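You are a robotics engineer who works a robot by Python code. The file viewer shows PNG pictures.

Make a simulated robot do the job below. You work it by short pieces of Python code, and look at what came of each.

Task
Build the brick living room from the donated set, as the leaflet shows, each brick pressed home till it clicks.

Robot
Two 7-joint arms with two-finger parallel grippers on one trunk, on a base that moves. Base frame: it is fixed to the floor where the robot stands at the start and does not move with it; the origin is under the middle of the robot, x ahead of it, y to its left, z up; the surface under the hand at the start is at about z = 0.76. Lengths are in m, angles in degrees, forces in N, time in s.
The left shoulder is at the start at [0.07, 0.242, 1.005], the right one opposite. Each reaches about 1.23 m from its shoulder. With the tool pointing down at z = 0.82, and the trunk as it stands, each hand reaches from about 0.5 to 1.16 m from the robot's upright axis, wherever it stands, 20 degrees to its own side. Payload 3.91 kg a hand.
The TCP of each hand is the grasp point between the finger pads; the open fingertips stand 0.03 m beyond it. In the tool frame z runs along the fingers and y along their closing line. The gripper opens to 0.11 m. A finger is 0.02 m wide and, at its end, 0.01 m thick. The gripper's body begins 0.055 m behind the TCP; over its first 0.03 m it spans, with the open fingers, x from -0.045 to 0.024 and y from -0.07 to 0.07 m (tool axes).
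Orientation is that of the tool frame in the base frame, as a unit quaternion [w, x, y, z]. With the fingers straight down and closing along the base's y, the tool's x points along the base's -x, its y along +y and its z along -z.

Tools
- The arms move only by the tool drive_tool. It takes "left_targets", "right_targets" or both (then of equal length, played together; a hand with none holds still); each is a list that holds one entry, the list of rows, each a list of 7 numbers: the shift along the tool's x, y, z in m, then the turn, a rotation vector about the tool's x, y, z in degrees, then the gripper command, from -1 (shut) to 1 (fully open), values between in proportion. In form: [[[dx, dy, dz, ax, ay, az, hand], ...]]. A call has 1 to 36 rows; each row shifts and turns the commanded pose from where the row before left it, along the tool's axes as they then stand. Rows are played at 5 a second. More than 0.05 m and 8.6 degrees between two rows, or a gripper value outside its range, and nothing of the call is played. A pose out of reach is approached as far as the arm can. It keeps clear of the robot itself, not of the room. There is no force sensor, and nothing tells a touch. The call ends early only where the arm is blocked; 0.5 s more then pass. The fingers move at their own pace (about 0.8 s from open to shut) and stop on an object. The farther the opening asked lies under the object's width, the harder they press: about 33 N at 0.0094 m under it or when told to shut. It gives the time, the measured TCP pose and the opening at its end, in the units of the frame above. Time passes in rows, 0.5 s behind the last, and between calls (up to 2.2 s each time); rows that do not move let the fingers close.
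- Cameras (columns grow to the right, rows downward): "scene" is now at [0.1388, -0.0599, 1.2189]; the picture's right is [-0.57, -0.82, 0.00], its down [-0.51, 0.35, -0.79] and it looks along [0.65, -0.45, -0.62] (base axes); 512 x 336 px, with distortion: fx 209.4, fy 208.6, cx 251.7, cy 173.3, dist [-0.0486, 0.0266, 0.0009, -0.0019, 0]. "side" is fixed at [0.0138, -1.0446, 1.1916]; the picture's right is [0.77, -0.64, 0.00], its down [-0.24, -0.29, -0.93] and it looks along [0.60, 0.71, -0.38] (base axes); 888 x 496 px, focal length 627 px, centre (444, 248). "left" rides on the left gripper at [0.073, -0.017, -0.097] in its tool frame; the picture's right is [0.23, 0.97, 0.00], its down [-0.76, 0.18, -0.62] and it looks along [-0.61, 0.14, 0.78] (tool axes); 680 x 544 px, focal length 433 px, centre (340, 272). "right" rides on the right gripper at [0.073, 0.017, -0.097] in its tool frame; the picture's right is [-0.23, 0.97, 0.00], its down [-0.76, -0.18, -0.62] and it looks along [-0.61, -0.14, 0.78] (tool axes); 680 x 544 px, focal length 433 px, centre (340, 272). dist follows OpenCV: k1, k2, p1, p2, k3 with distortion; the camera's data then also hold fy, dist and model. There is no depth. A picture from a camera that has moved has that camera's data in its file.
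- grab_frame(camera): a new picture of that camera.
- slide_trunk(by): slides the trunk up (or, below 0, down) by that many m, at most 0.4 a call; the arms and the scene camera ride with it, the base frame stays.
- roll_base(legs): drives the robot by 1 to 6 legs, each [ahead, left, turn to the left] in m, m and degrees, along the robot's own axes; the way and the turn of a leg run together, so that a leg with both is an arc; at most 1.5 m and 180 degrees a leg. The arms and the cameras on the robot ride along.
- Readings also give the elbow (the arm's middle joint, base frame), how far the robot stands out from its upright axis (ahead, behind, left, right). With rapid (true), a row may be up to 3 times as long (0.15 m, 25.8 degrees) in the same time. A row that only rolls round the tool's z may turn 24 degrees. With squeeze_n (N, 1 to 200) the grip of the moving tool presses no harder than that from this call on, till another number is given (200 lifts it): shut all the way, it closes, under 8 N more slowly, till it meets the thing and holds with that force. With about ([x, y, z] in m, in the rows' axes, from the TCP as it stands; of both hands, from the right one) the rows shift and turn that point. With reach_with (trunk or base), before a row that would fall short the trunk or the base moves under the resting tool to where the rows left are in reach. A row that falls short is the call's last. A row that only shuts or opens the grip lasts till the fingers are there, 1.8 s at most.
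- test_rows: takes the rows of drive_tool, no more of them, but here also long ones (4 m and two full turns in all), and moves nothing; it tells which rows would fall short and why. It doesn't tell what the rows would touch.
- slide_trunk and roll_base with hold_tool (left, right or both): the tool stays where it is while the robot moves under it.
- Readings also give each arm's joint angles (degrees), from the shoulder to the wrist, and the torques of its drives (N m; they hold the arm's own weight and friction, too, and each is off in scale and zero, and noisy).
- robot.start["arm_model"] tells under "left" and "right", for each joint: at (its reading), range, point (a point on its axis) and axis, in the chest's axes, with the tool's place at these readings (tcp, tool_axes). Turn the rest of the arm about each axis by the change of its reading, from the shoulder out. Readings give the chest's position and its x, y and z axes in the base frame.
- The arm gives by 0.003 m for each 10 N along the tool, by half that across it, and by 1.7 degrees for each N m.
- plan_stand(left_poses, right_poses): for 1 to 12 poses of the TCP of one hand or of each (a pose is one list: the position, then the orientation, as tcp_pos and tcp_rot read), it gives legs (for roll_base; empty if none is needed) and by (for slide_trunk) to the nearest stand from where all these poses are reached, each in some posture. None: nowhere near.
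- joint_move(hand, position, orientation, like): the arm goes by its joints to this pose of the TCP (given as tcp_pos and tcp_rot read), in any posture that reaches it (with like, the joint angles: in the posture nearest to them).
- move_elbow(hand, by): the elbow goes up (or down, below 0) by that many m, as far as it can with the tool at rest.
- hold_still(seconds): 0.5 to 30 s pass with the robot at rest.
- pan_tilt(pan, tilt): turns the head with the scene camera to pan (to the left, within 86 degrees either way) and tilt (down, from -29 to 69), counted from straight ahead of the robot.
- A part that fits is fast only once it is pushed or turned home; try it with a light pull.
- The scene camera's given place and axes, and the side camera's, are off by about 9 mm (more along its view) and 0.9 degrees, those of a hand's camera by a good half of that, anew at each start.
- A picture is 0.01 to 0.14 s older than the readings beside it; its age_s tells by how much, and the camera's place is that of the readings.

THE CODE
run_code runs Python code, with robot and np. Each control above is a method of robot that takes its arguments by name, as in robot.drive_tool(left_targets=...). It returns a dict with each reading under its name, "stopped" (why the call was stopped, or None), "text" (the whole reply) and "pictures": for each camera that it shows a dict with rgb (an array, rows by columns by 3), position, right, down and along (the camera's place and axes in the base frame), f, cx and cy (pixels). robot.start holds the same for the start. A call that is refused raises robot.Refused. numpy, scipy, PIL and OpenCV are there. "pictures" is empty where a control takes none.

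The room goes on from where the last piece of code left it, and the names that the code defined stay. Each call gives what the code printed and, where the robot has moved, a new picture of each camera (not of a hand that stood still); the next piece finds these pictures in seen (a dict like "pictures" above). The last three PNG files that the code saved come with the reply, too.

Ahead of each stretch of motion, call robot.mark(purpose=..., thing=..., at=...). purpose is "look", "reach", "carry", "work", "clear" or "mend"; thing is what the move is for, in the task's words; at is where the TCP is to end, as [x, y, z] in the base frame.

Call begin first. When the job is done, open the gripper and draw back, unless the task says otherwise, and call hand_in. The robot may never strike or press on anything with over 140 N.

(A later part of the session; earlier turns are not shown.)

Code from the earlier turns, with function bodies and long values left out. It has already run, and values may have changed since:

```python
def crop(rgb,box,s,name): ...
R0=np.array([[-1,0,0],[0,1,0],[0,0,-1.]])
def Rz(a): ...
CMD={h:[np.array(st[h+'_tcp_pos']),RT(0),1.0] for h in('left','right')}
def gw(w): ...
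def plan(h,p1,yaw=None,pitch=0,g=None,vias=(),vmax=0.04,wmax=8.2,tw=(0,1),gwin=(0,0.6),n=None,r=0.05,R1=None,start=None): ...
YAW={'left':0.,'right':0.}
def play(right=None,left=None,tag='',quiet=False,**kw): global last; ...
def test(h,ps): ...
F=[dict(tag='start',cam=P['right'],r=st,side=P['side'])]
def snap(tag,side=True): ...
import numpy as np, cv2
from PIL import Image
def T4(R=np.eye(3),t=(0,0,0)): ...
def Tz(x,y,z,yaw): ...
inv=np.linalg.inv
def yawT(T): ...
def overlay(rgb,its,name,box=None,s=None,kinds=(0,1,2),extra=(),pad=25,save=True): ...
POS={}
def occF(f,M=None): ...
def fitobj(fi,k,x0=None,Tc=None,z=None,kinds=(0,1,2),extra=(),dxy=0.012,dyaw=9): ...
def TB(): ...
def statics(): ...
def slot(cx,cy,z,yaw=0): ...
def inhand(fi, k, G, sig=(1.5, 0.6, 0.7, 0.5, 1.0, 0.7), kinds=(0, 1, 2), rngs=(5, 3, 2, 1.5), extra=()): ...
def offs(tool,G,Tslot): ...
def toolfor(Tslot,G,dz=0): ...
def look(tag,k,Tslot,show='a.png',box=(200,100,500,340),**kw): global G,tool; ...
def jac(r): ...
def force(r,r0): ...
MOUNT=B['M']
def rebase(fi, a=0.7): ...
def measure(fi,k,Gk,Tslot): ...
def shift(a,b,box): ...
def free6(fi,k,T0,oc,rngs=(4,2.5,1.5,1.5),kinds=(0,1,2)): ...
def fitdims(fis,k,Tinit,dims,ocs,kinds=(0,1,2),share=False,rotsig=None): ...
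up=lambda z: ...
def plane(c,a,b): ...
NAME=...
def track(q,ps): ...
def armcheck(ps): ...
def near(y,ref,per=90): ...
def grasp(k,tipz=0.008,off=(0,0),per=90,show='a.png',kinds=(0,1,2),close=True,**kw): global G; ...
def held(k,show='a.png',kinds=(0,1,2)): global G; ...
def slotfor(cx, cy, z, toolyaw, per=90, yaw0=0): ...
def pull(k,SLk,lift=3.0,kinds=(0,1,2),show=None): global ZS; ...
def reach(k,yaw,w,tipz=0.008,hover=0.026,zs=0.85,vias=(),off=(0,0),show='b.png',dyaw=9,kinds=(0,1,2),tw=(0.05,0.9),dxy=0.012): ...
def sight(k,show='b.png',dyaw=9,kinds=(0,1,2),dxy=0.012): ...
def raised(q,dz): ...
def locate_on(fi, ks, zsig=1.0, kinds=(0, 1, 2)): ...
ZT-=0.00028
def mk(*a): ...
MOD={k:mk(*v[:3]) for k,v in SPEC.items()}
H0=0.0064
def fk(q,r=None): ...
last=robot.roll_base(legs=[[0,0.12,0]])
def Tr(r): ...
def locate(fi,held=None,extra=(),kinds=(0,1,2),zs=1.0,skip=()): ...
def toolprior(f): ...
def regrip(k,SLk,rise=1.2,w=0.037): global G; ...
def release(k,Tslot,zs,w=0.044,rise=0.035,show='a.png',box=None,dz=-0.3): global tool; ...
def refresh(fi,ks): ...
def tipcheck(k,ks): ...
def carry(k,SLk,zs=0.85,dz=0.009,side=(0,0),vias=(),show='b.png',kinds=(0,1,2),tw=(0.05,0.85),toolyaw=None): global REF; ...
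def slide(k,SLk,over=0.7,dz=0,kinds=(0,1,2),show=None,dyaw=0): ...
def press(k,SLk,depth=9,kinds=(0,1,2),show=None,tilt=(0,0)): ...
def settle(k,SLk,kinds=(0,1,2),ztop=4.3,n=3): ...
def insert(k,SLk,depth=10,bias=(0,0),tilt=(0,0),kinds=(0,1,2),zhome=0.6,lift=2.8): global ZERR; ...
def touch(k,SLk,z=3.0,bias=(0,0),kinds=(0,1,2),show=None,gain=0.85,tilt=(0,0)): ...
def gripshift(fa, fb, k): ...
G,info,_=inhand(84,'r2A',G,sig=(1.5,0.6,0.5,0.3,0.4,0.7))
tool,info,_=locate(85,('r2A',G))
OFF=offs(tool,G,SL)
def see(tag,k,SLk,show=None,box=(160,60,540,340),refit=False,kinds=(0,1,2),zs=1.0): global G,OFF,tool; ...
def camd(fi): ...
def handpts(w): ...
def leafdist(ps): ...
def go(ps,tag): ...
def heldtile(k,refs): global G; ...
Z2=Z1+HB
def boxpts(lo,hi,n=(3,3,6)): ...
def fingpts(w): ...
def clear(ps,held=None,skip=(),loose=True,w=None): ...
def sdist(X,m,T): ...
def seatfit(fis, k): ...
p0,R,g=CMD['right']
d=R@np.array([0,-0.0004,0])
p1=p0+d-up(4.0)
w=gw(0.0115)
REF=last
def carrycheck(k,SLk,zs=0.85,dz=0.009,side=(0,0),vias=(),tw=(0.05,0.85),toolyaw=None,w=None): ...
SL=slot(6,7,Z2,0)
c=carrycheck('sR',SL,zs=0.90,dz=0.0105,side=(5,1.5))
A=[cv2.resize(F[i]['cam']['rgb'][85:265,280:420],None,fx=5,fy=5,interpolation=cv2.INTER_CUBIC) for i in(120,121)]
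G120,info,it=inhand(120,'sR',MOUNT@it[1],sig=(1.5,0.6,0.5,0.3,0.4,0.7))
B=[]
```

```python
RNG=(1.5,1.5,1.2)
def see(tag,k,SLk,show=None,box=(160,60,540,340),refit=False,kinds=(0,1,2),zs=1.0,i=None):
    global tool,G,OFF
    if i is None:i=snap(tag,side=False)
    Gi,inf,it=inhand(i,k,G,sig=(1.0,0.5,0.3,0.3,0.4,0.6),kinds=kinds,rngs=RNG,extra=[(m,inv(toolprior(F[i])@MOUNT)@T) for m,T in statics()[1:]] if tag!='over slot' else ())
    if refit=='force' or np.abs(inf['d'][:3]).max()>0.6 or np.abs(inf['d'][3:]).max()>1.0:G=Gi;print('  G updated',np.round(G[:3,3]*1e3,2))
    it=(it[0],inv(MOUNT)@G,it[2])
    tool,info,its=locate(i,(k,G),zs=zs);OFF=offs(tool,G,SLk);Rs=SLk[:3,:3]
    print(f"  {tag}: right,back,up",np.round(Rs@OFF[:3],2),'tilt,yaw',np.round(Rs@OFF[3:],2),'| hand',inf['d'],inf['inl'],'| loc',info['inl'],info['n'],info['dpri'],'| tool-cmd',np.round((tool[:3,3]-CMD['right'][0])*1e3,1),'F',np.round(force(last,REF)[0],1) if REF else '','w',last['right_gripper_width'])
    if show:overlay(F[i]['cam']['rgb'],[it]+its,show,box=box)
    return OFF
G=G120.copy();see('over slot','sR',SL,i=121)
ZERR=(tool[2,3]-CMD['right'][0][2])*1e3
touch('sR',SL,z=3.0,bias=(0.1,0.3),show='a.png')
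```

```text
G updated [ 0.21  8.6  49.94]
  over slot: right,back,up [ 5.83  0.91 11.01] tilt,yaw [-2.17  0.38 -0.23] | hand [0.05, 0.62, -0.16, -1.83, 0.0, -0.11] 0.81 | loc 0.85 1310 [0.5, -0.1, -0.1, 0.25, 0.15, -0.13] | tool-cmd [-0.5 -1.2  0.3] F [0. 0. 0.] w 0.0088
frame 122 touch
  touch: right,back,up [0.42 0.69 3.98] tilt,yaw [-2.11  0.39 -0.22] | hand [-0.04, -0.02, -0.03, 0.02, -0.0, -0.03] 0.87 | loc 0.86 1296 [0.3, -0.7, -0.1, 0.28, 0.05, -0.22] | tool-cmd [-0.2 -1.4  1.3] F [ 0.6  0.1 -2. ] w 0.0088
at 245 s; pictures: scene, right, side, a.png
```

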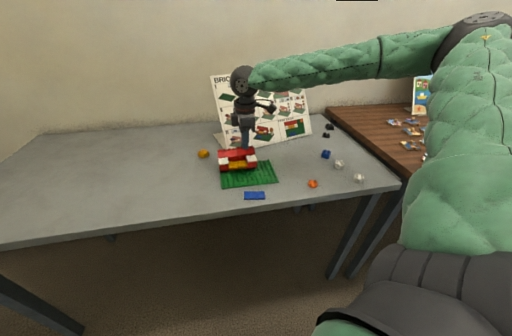

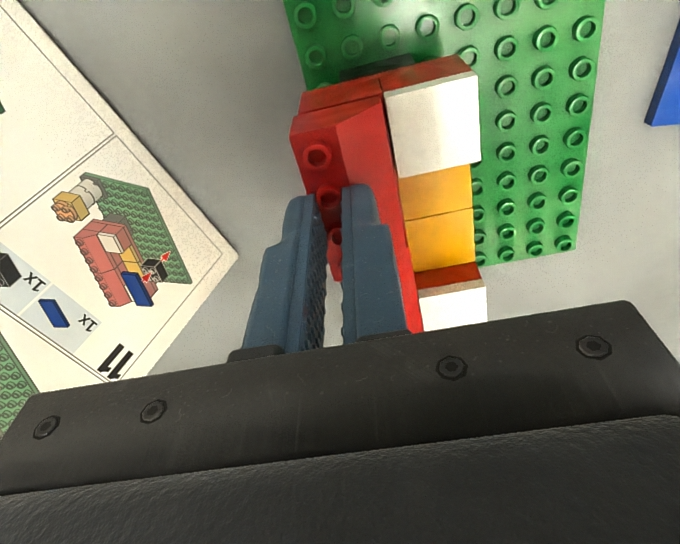

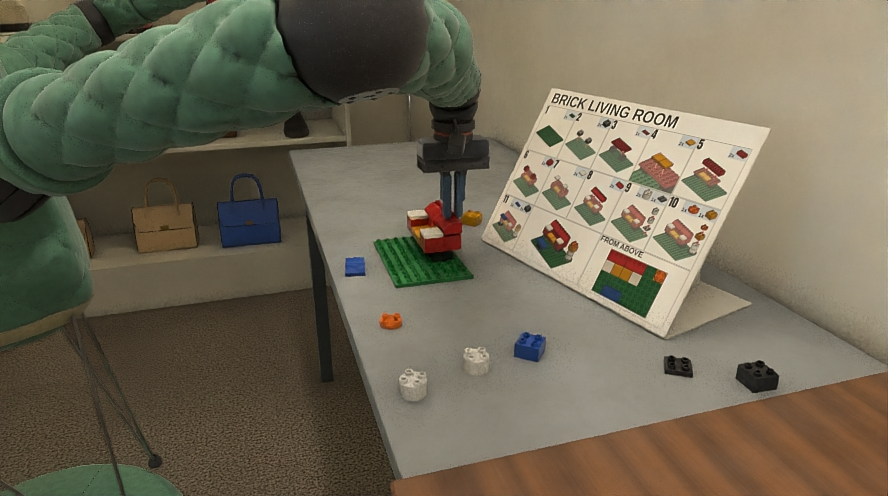

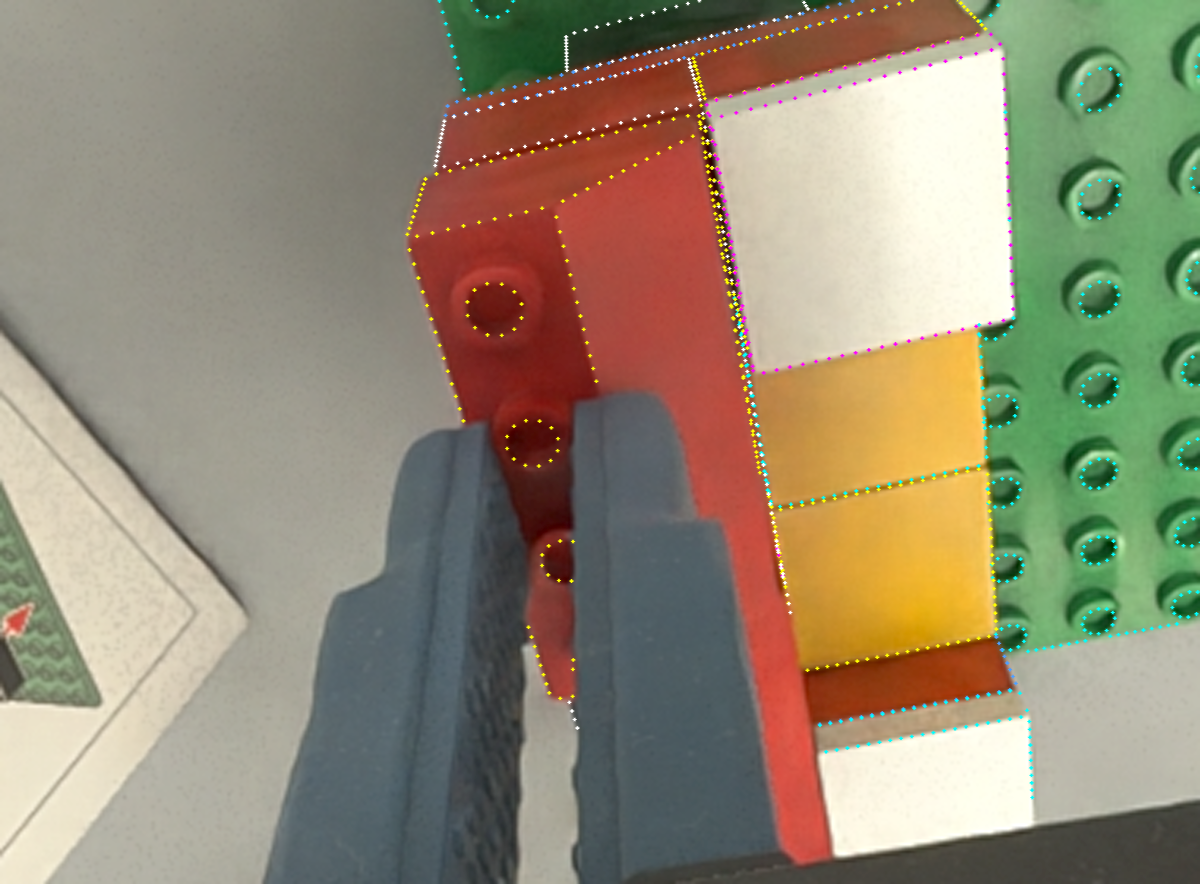

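```python
FREEZE=True
def see(tag,k,SLk,show=None,box=(160,60,540,340),refit=False,kinds=(0,1,2),zs=1.0,i=None):
    global tool,G,OFF
    if i is None:i=snap(tag,side=False)
    Gi,inf,it=inhand(i,k,G,sig=(1.0,0.5,0.3,0.3,0.4,0.6),kinds=kinds,rngs=RNG,extra=[(m,inv(toolprior(F[i])@MOUNT)@T) for m,T in statics()[1:]] if tag!='over slot' else ())
    if not FREEZE and (refit=='force' or np.abs(inf['d'][:3]).max()>0.6 or np.abs(inf['d'][3:]).max()>1.0):G=Gi;print('  G updated',np.round(G[:3,3]*1e3,2))
    it=(it[0],inv(MOUNT)@G,it[2])
    tool,info,its=locate(i,(k,G),zs=zs);OFF=offs(tool,G,SLk);Rs=SLk[:3,:3]
    print(f"  {tag}: right,back,up",np.round(Rs@OFF[:3],2),'tilt,yaw',np.round(Rs@OFF[3:],2),'| hand',inf['d'],inf['inl'],'| loc',info['inl'],info['n'],info['dpri'],'| tool-cmd',np.round((tool[:3,3]-CMD['right'][0])*1e3,1),'F',np.round(force(last,REF)[0],1) if REF else '','w',last['right_gripper_width'])
    if show:overlay(F[i]['cam']['rgb'],[it]+its,show,box=box)
    return OFF
G=G120.copy();see('touch','sR',SL,i=122)
print(settle('sR',SL))
overlay(F[-1]['cam']['rgb'],[(MOD['sR'],inv(MOUNT)@G,occF(F[-1]))],'a.png',box=(270,50,500,290),s=4.5)
```

```text
touch: right,back,up [0.37 1.31 3.82] tilt,yaw [-0.28  0.39 -0.34] | hand [-0.0, 0.52, -0.1, -1.53, 0.03, -0.1] 0.87 | loc 0.86 1296 [0.3, -0.7, -0.1, 0.28, 0.05, -0.22] | tool-cmd [-0.2 -1.4  1.3] F [ 0.6  0.1 -2. ] w 0.0088
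frame 123 slide
  slide: right,back,up [-0.12  0.07  3.04] tilt,yaw [-0.29  0.36  0.03] | hand [-0.02, 0.08, 0.04, -0.13, 0.04, 0.04] 0.79 | loc 0.89 1214 [0.6, -0.2, -0.3, 0.24, 0.09, -0.1] | tool-cmd [ 0.3 -1.6  0.7] F [-0.3  0.2 -2.6] w 0.0088
True
at 246 s; pictures: scene, side, a.png
```

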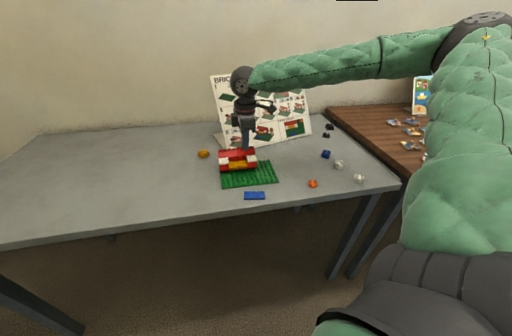

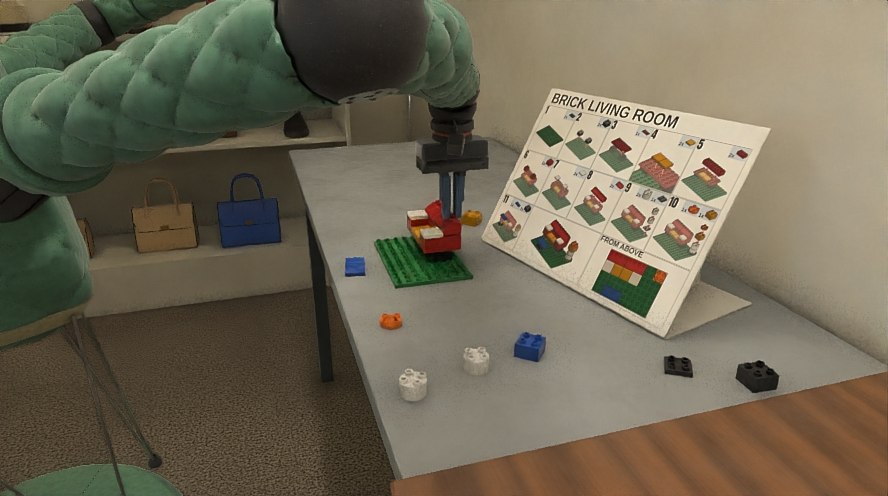

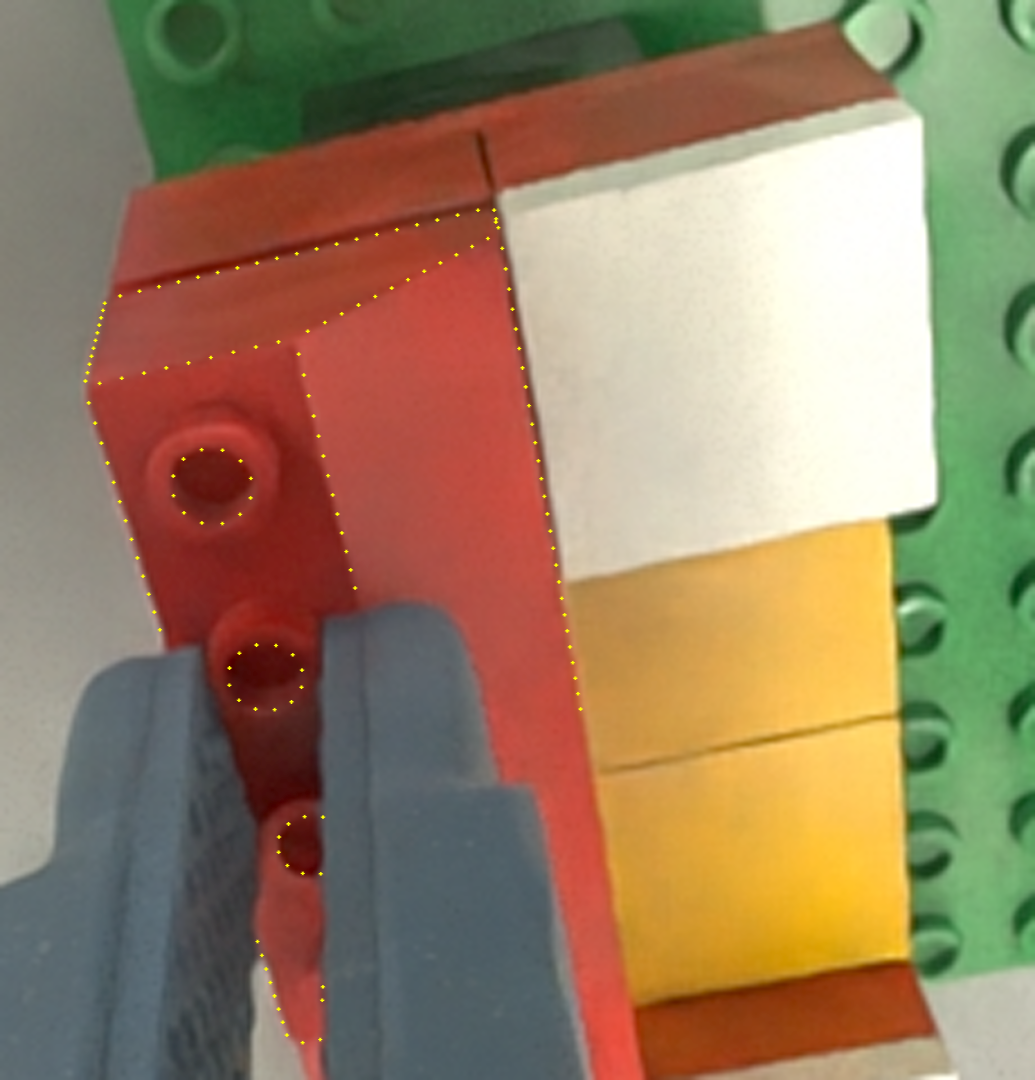

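```python
FREEZE=False
o=press('sR',SL,12,tilt=(0.5,0))
if o[2]<0.6:pull('sR',SL,lift=2.8)
crop(F[-1]['cam']['rgb'],(270,50,500,290),4.5,'a.png')
```

```text
frame 124 press
  press: right,back,up [-0.13  0.38 -0.63] tilt,yaw [ 0.59  0.16 -0.03] | hand [-0.2, 0.06, 0.13, -0.07, -0.12, -0.02] 0.79 | loc 0.87 1252 [-0.0, -0.2, -0.4, 0.13, -0.07, -0.14] | tool-cmd [ 0.4 -1.4 11.9] F [  0.2   5.9 -28. ] w 0.0088
frame 125 pull
  pull: right,back,up [-0.11  0.3  -0.55] tilt,yaw [ 0.35  0.13 -0.02] | hand [-0.24, 0.01, 0.31, -0.05, -0.13, 0.01] 0.78 | loc 0.84 1247 [0.2, -1.1, -2.1, 0.09, 0.06, -0.18] | tool-cmd [ 0.5 -1.5 -2.5] F [-0.4  0.1  2.4] w 0.0088
  hand rose 2.1 brick left its seat by 0.08 HOLDS
at 249 s; pictures: scene, side, a.png
```

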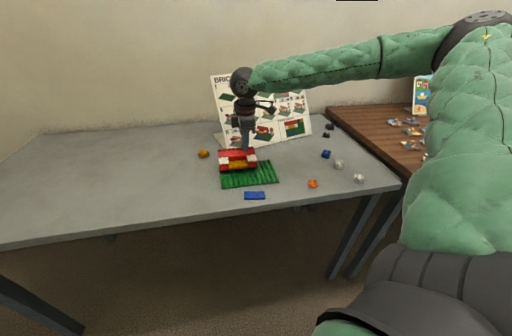

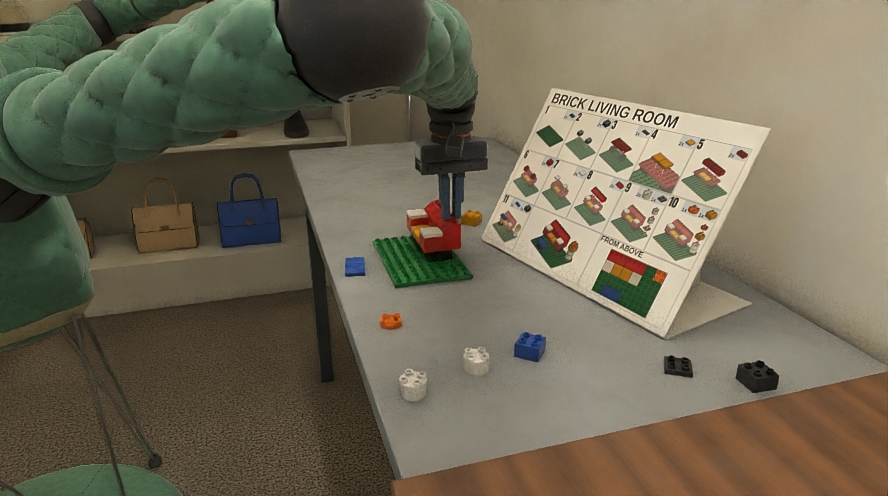

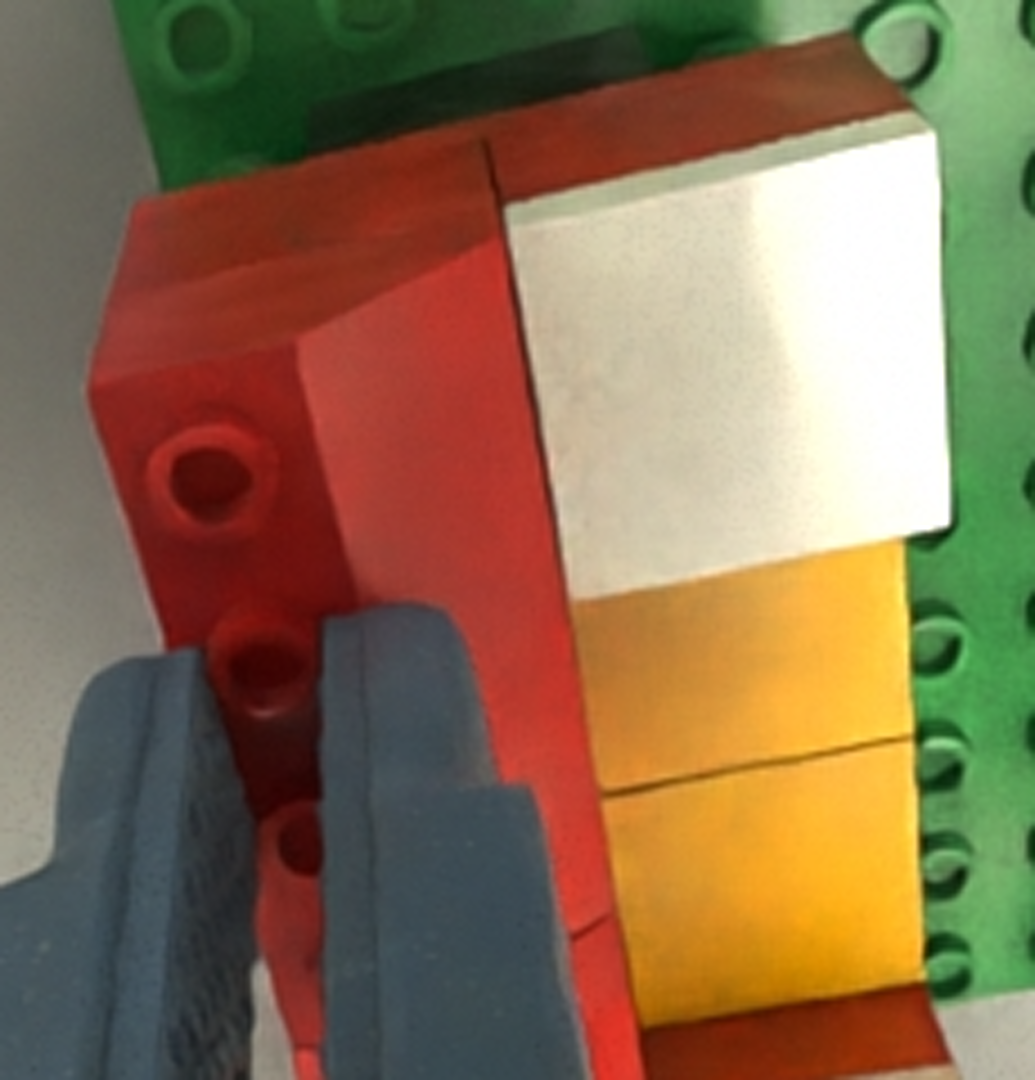

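```python
release('sR',SL,ZS,w=0.022,rise=0.02,dz=0.2,box=(200,0,620,360))
def reachcheck(k,yaw,w,tipz=0.008,hover=0.026,zs=0.85,vias=(),off=(0,0),tw=(0.05,0.9)):
    x=POS[k];xy=x[:2]+Rz(x[2])[:2,:2]@np.array(off);zg=ZT+0.03+tipz;p0=CMD['right'][0]
    ph=np.array([*xy,zg+hover]);zs=max(zs,ph[2]+0.005);u=(xy-p0[:2])/np.linalg.norm(xy-p0[:2])
    v=([(p0[0]+u[0]*0.01,p0[1]+u[1]*0.01,zs)] if p0[2]<zs-0.004 else [])+list(vias)+[(xy[0],xy[1],zs)]
    ps=plan('right',ph,yaw,g=gw(w),vias=v,vmax=0.045,r=0.04,tw=tw);c=clear(ps)
    print(len(ps),c,test('right',ps),round(armcheck(ps)[0],3),np.round(leafdist(ps),3));return c
c=reachcheck('kp',34.2,0.038,tipz=0.0064,hover=0.026,zs=0.865)
```

```text
frame 126 released sR
  loc {'med': 0.28, 'inl': 0.82, 'n': 1532, 'dpri': [1.3, -0.6, 0.2, 0.17, 0.06, -0.11]}
  base [   0.615    -0.2614 -113.7942]
  placed sR off its seat [ 0.37 -0.24  0.55 -0.12] {'med': 0.33, 'inl': 0.81, 'n': 239}
15 [(16.5, 'sR'), (15.2, 'sR'), (14.5, 'sR'), (20.4, 'sR'), (51.1, 'sR'), (83.7, 'base'), (125.9, 'sR'), (110.1, 'blue'), (94.8, 'blue'), (89.1, 'kp'), (68.9, 'kp'), (63.0, 'kp'), (44.2, 'kp'), (27.9, 'kp'), (22.5, 'kp')] every row is in reach 0.212 [0.086 0.084 0.081 0.076 0.072 0.067 0.062 0.057 0.052 0.048 0.044 0.061 0.065 0.059 0.057]
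at 252 s; pictures: scene, right, side, a.png
```

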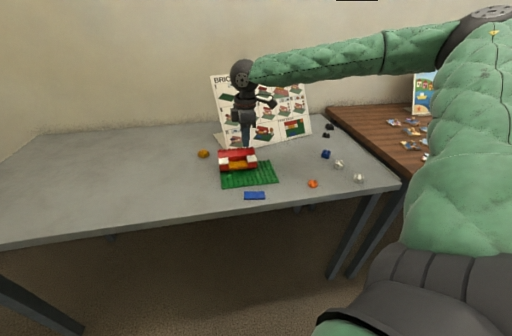

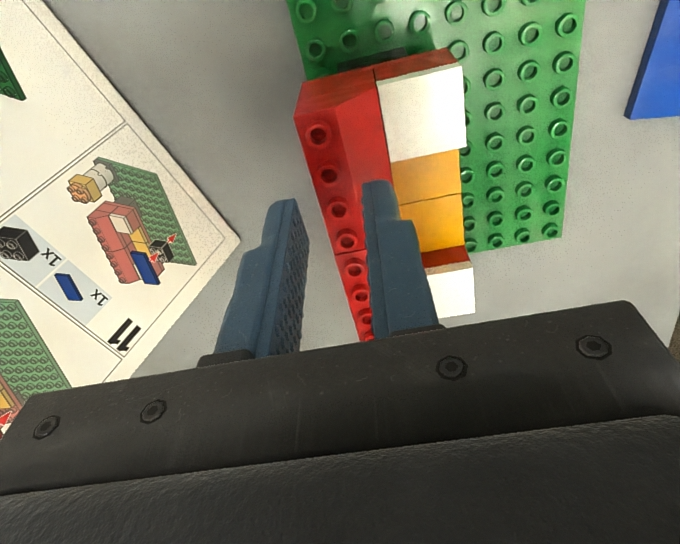

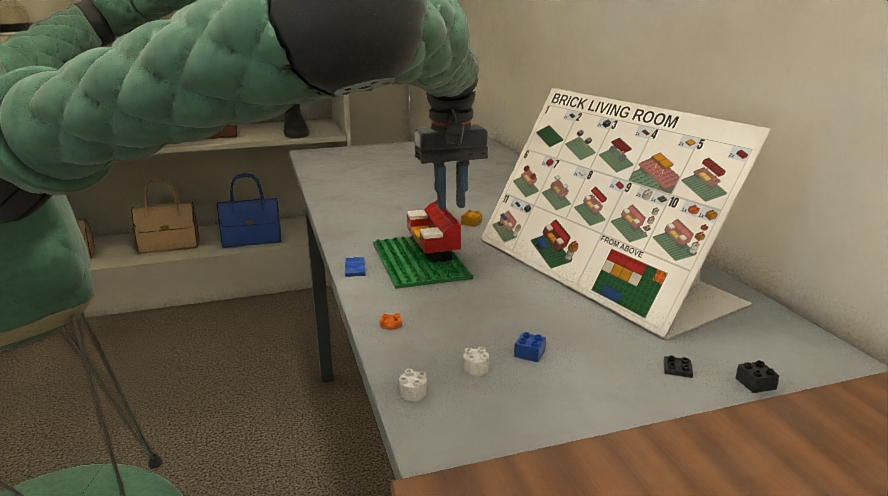

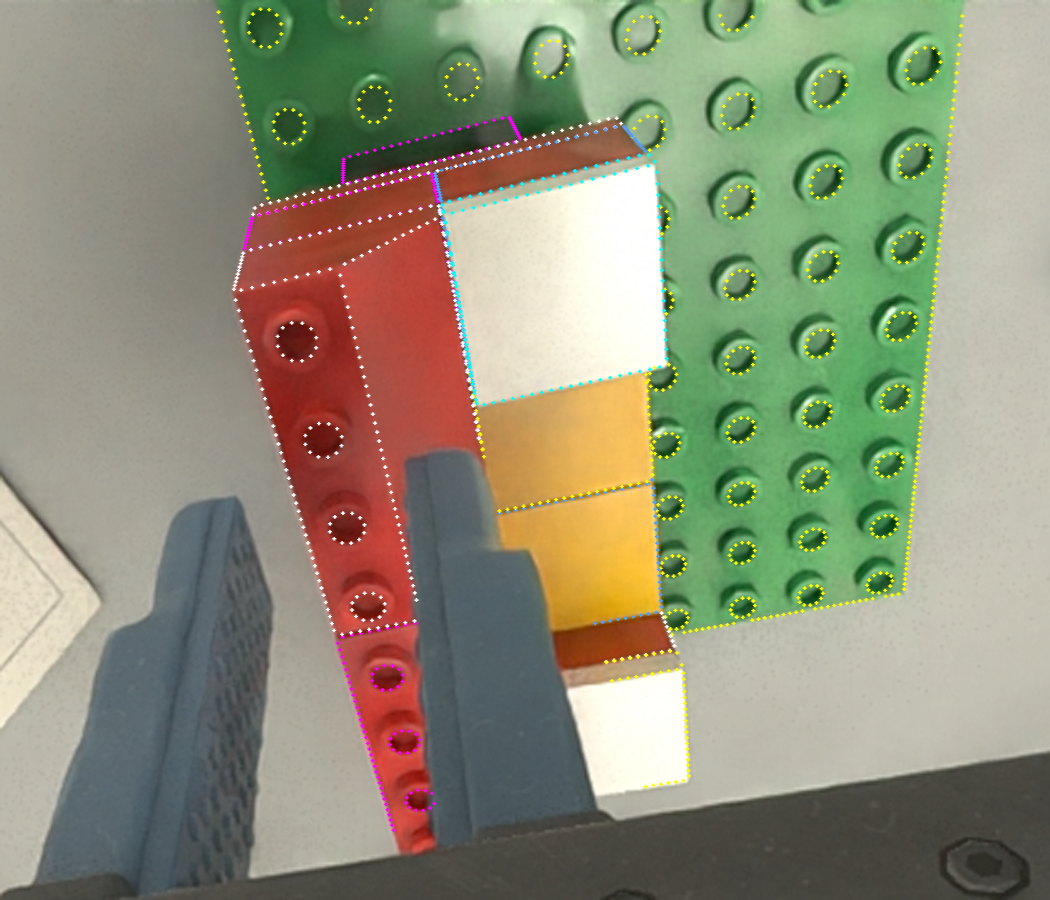

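```python
reach('kp',34.2,0.038,tipz=0.0064,hover=0.024,zs=0.865)
refresh(len(F)-1,['kC']);locate_on(len(F)-1,['kp']);print(POS['kp'])
```

```text
[115] hover kp right t=255.2 pos [0.6492, -0.7283, 0.8198] err mm [-1.2 -2.3  0.2] rot err [-0.03  0.11 -0.12] w 0.0374 stopped None
   elbow [0.1473, -0.6599, 1.0503] pred [ 0.16 -0.65  1.05] q [-41.2, 96.7, 36.7, 82.9, 95.4, -85.7, -37.5] leaflet 0.044
frame 127 hover kp
   kp [  0.6506  -0.7265 -55.8882] moved [ 0.2 -0.4 -0.1] {'med': 0.16, 'inl': 0.89, 'n': 168}
   kC [  0.6921  -0.803  -26.9557] {'med': 0.13, 'inl': 0.96, 'n': 164}
  height check [-0.13  0.07  0.07] {'med': 0.16, 'inl': 0.88, 'n': 168} fingertips above table 31.0
[  0.6506  -0.7265 -55.9001]
at 255 s; pictures: scene, right, side, b.png
```

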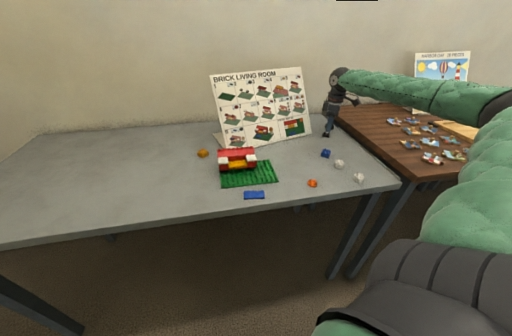

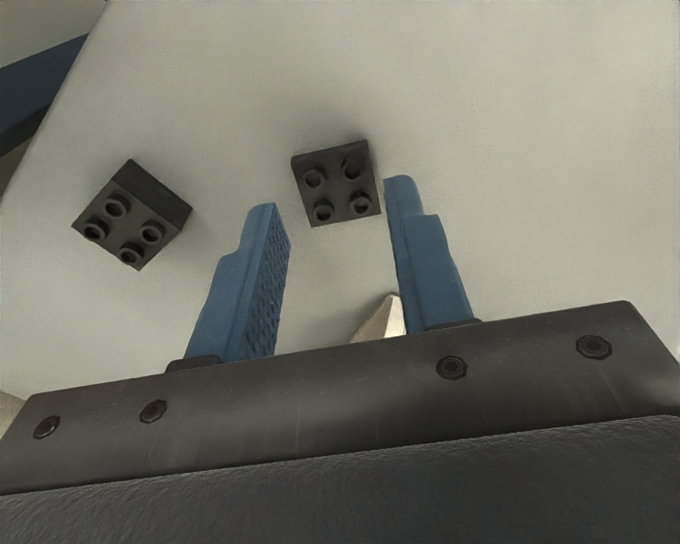

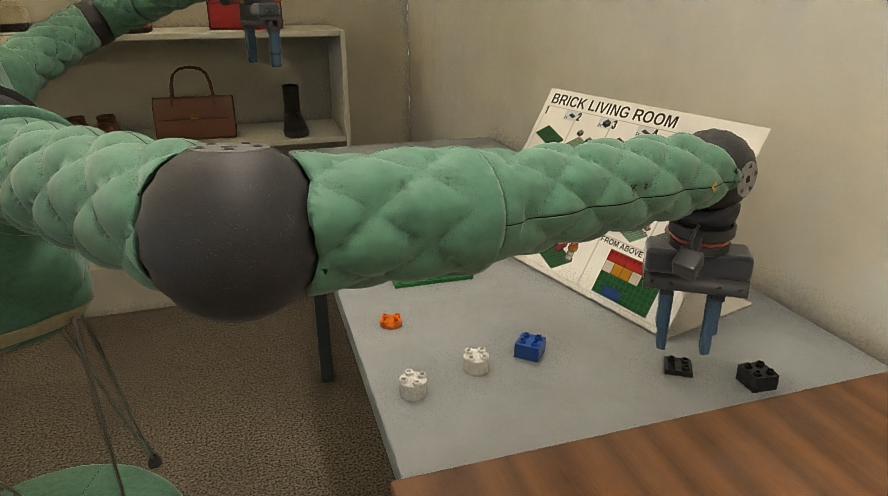

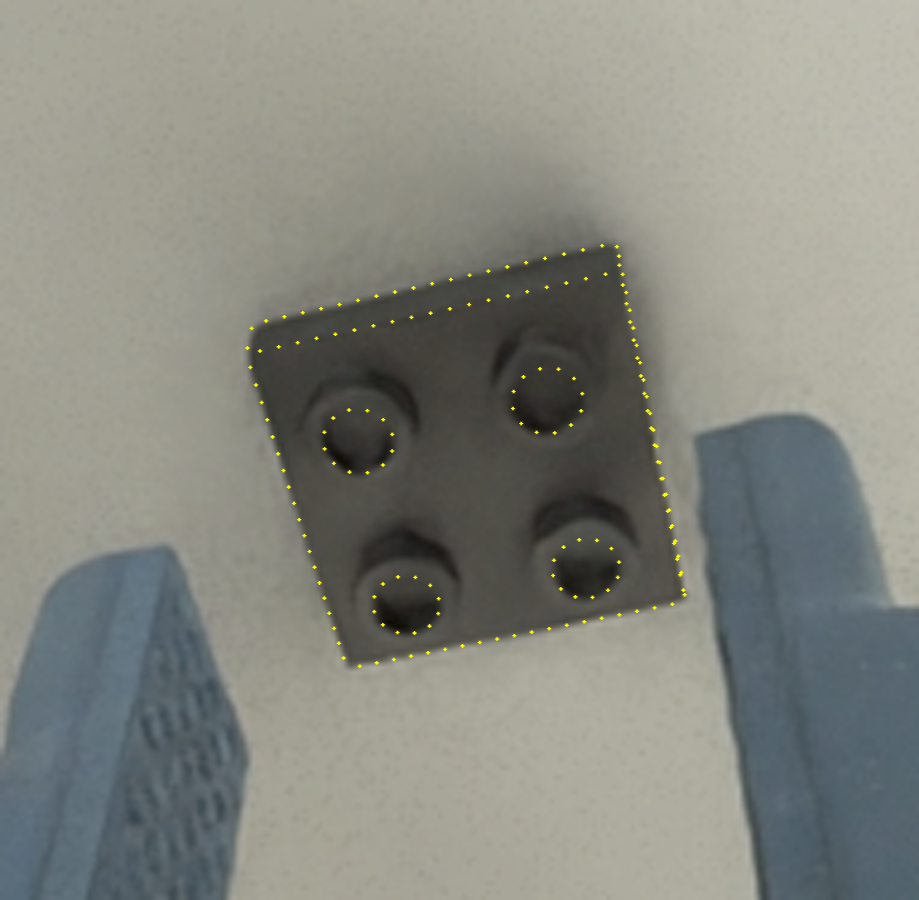

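```python
def studdown(k,span,off=(0,0),per=90):
    x=POS[k];f=F[-1];e=(f['tool'][:3,3]-CMD['right'][0])*0.7;h=MOD[k]['h']
    xy=x[:2]+Rz(x[2])[:2,:2]@np.array(off);p=np.array([*xy,ZT+0.03+h+0.0028])-e;y=near(x[2],YAW['right'],per)
    robot.mark(purpose='reach',thing=NAME[k],at=(p-up(3)).tolist())
    play(plan('right',p,y,g=gw(span+0.008),vias=[p+[0,0,0.012]],vmax=0.010,tw=(0,0.6),r=0.01),tag='down '+k)
    i=snap('low '+k,side=False);locate_on(i,[k]);W=Tz(*POS[k][:2],ZT,POS[k][2]);g=inv(F[i]['tool'])@W;print(np.round(g[:3,3]*1e3,2),yawT(T4(R0)@g));return g
def studpinch(k,span,g):
    global REF
    p0,R,_=CMD['right'];d=R@np.array([g[0,3],g[1,3],0])*0.9;h=(g[2,3]-MOD[k]['h'])*1e3-30.5+0.5;p1=p0+d-up(h)
    robot.mark(purpose='reach',thing=NAME[k],at=p1.tolist());w=gw(span+0.0023);REF=last
    play([(p0+d*0.6-up(0.1*h),R,w),(p0+d-up(0.3*h),R,w),(p0+d-up(0.6*h),R,w),(p0+d-up(0.85*h),R,w),(p1,R,w),(p1,R,w),(p1,R,-1)],tag='grasp '+k)
    print(force(last,REF)[0]);held(k)
g=studdown('kp',0.0252)
assert np.abs(g[:2,3]).max()<0.003
studpinch('kp',0.0252,g)
```

```text
[116] down kp right t=256.3 pos [0.6492, -0.7268, 0.7977] err mm [-2.4 -1.8 -0.2] rot err [-0.03  0.11 -0.38] w 0.0338 stopped None
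frame 128 low kp
  height check [ 0.33  0.4  -0.46] {'med': 0.24, 'inl': 0.88, 'n': 168} fingertips above table 8.97
[-1.   -1.36 39.12] -89.41404186089319
[117] grasp kp right t=258.2 pos [0.6509, -0.7266, 0.7969] err mm [-2.2 -1.1  1.7] rot err [-0.03  0.11 -0.38] w 0.0242 stopped None
[-0.2531  0.2235 -1.4948]
frame 129 grasp kp
  on table [  0.6509  -0.7269 -55.718 ] [ 0.03 -0.12 37.95] {'med': 0.22, 'inl': 0.86, 'n': 117}
  inhand [ 0.06 -0.11 37.88] rot -89.57 {'med': 0.21, 'inl': 0.85, 'n': 117, 'd': [0.03, 0.01, -0.06, 0.02, -0.05, 0.0]}
at 258 s; pictures: scene, right, side, a.png
```

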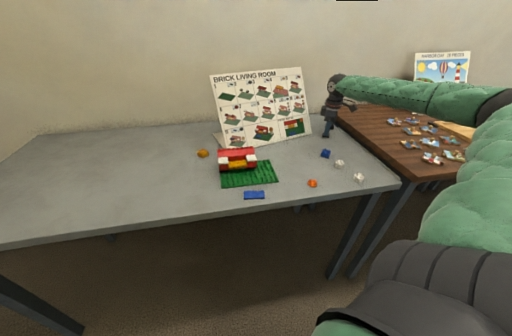

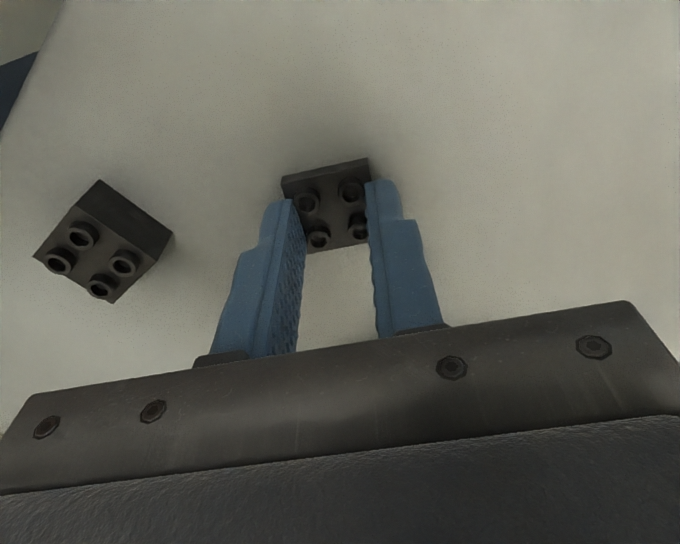

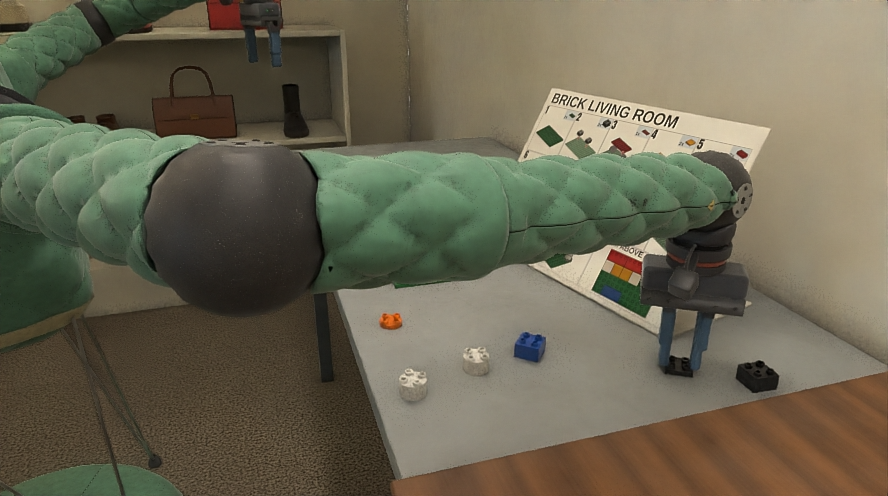

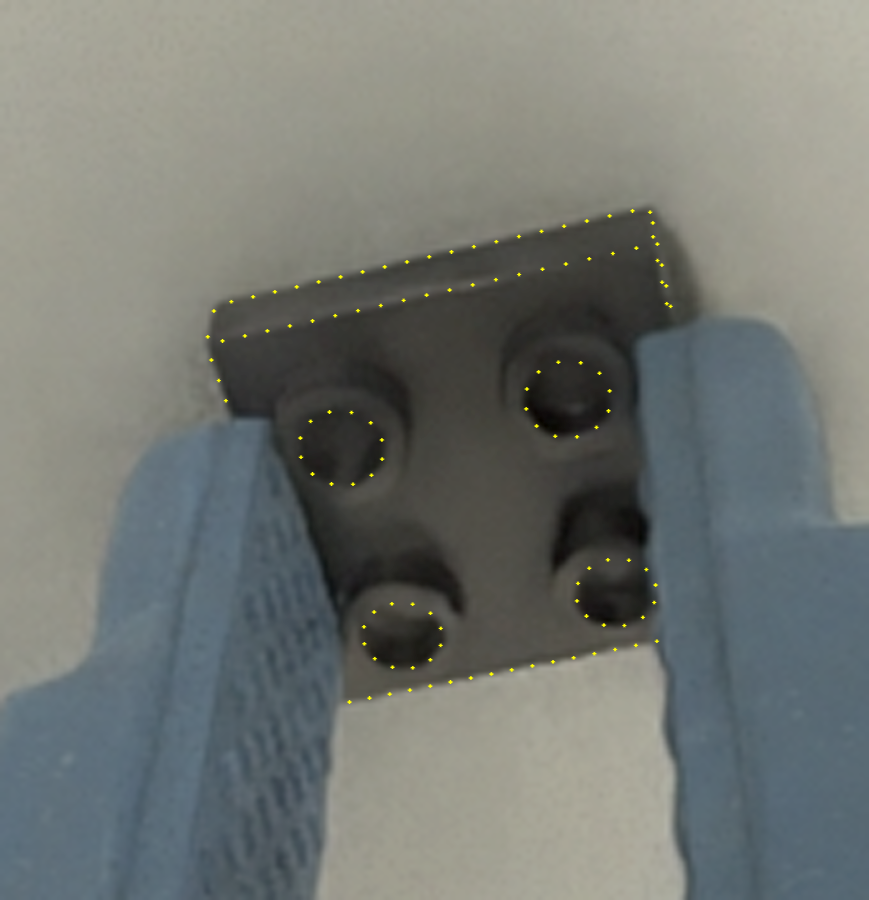

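```python
SL=slotfor(11,7,H0,66)
c=carrycheck('kp',SL,zs=0.845,dz=0.0095)
assert min(c)[0]>4
carry('kp',SL,zs=0.845,dz=0.0095)
```

```text
18 [ 0.6266 -0.3538  0.813 ] 65.8 [(36.6, 'kC'), (40.3, 'kC'), (49.7, 'kC'), (75.5, 'kC'), (78.9, 'blue'), (68.6, 'blue'), (69.2, 'blue'), (80.8, 'blue'), (98.0, 'blue'), (54.1, 'base'), (37.4, 'base'), (31.8, 'base'), (17.9, 'base'), (12.2, 'base'), (9.7, 'base'), (7.7, 'base'), (6.2, 'base'), (5.2, 'base')]
[118] carry kp right t=262.1 pos [0.6247, -0.3539, 0.8142] err mm [-1.9 -0.1  1.2] rot err [-0.16  0.03 -0.43] w 0.0242 stopped None
   elbow [0.2156, -0.6355, 1.1117] pred [ 0.22 -0.63  1.11] q [-46.1, 107.0, 39.6, 119.0, 96.3, -77.5, -25.6] leaflet 0.037
frame 130 over slot
  over slot: right,back,up [ 1.32 -1.77 10.41] tilt,yaw [ 0.06  0.09 -0.42] | hand [0.01, 0.02, -0.02, -0.01, -0.08, 0.04] 0.83 | loc 0.91 737 [-1.1, 0.2, 0.1, 0.04, -0.02, -0.14] | tool-cmd [-2.1 -0.4  0.9] F [0. 0. 0.] w 0.0242
at 262 s; pictures: scene, right, side, b.png
```

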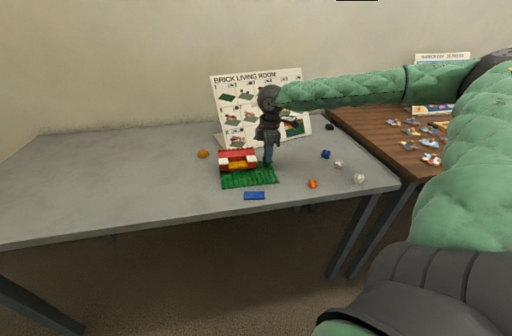

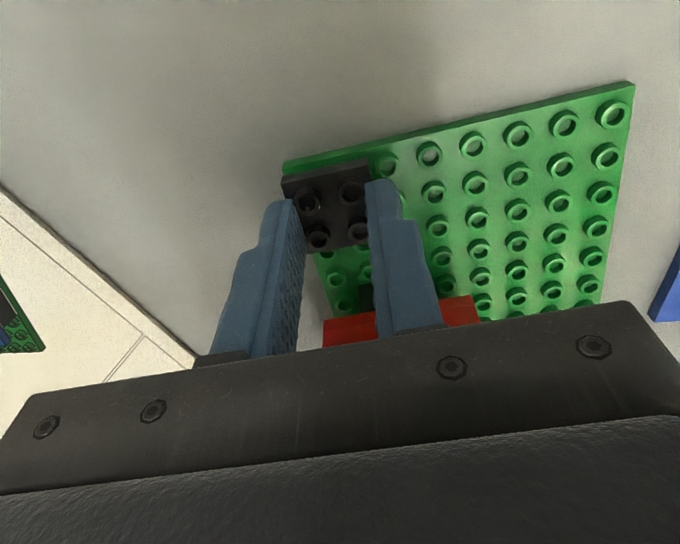

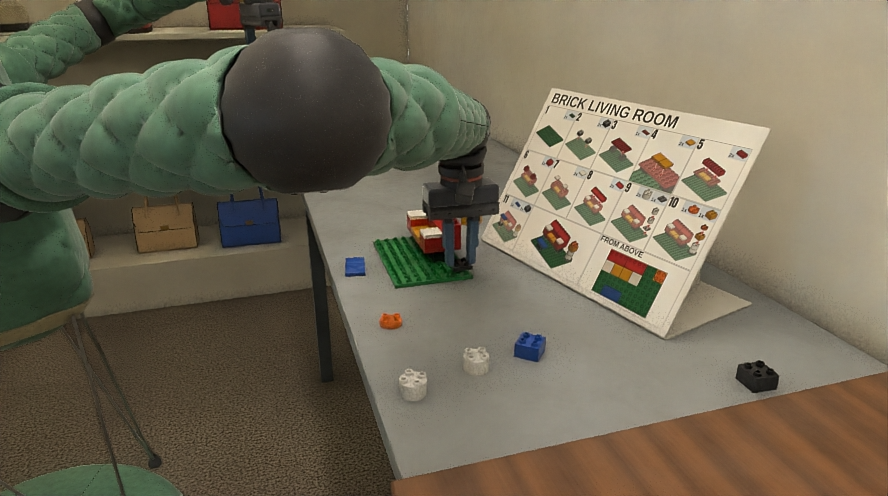

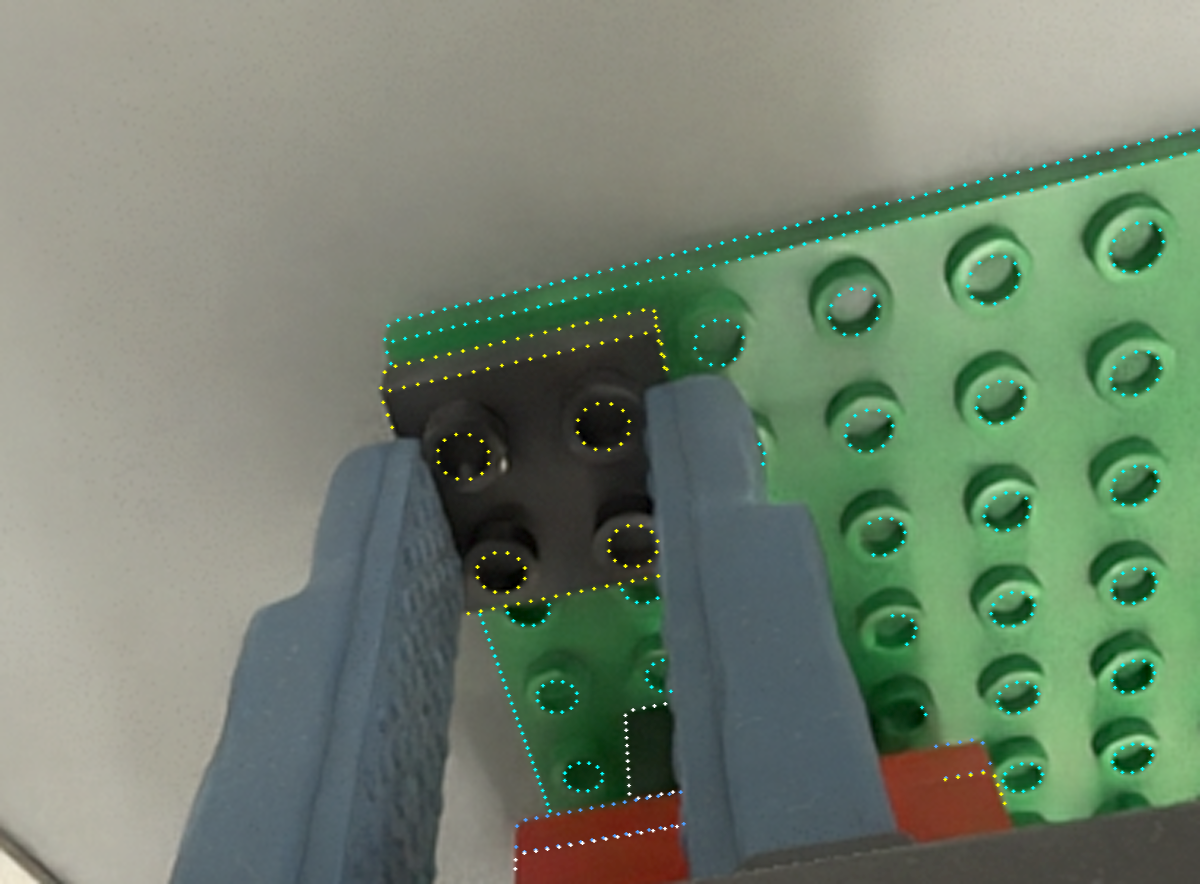

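```python
ok=insert('kp',SL,depth=10,lift=2.4);print(ok)
crop(F[-1]['cam']['rgb'],(240,100,520,300),4,'a.png')
```

```text
frame 131 touch
  touch: right,back,up [ 0.43 -0.62  3.51] tilt,yaw [0.04 0.09 0.17] | hand [0.04, 0.03, -0.04, -0.04, -0.07, 0.22] 0.9 | loc 0.9 683 [0.7, -1.0, -0.6, 0.01, -0.02, -0.09] | tool-cmd [-2.3 -0.6  1.4] F [-0.3 -0.7 -2.6] w 0.0242
frame 132 slide
  slide: right,back,up [-0.44  0.16  2.76] tilt,yaw [-0.06  0.1   0.06] | hand [-0.01, 0.01, -0.02, -0.04, -0.05, 0.25] 0.86 | loc 0.91 691 [-1.2, -0.2, 0.2, 0.02, 0.05, -0.2] | tool-cmd [-2.5 -0.4  1.4] F [ 0.3 -0.1  0.2] w 0.0242
frame 133 press
  press: right,back,up [-0.44  0.17 -0.76] tilt,yaw [0.13 0.1  0.07] | hand [-0.01, 0.0, -0.0, -0.03, -0.07, 0.16] 0.92 | loc 0.91 649 [-1.0, 0.2, 0.5, 0.0, -0.02, -0.17] | tool-cmd [-2.6 -0.4  9.7] F [ -0.7  -0.5 -20.9] w 0.0242
frame 134 pull
  pull: right,back,up [-0.46  0.24 -0.48] tilt,yaw [0.15 0.67 0.17] | hand [-0.03, -0.0, -0.01, -0.01, -0.11, 0.16] 0.89 | loc 0.91 656 [-1.1, 0.1, -1.8, 0.62, -0.35, -0.07] | tool-cmd [-2.7 -0.7 -1.8] F [-0.5 -0.3  2.3] w 0.0242
  hand rose 2.1 brick left its seat by 0.28 HOLDS
True
at 267 s; pictures: scene, right, side, a.png
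```

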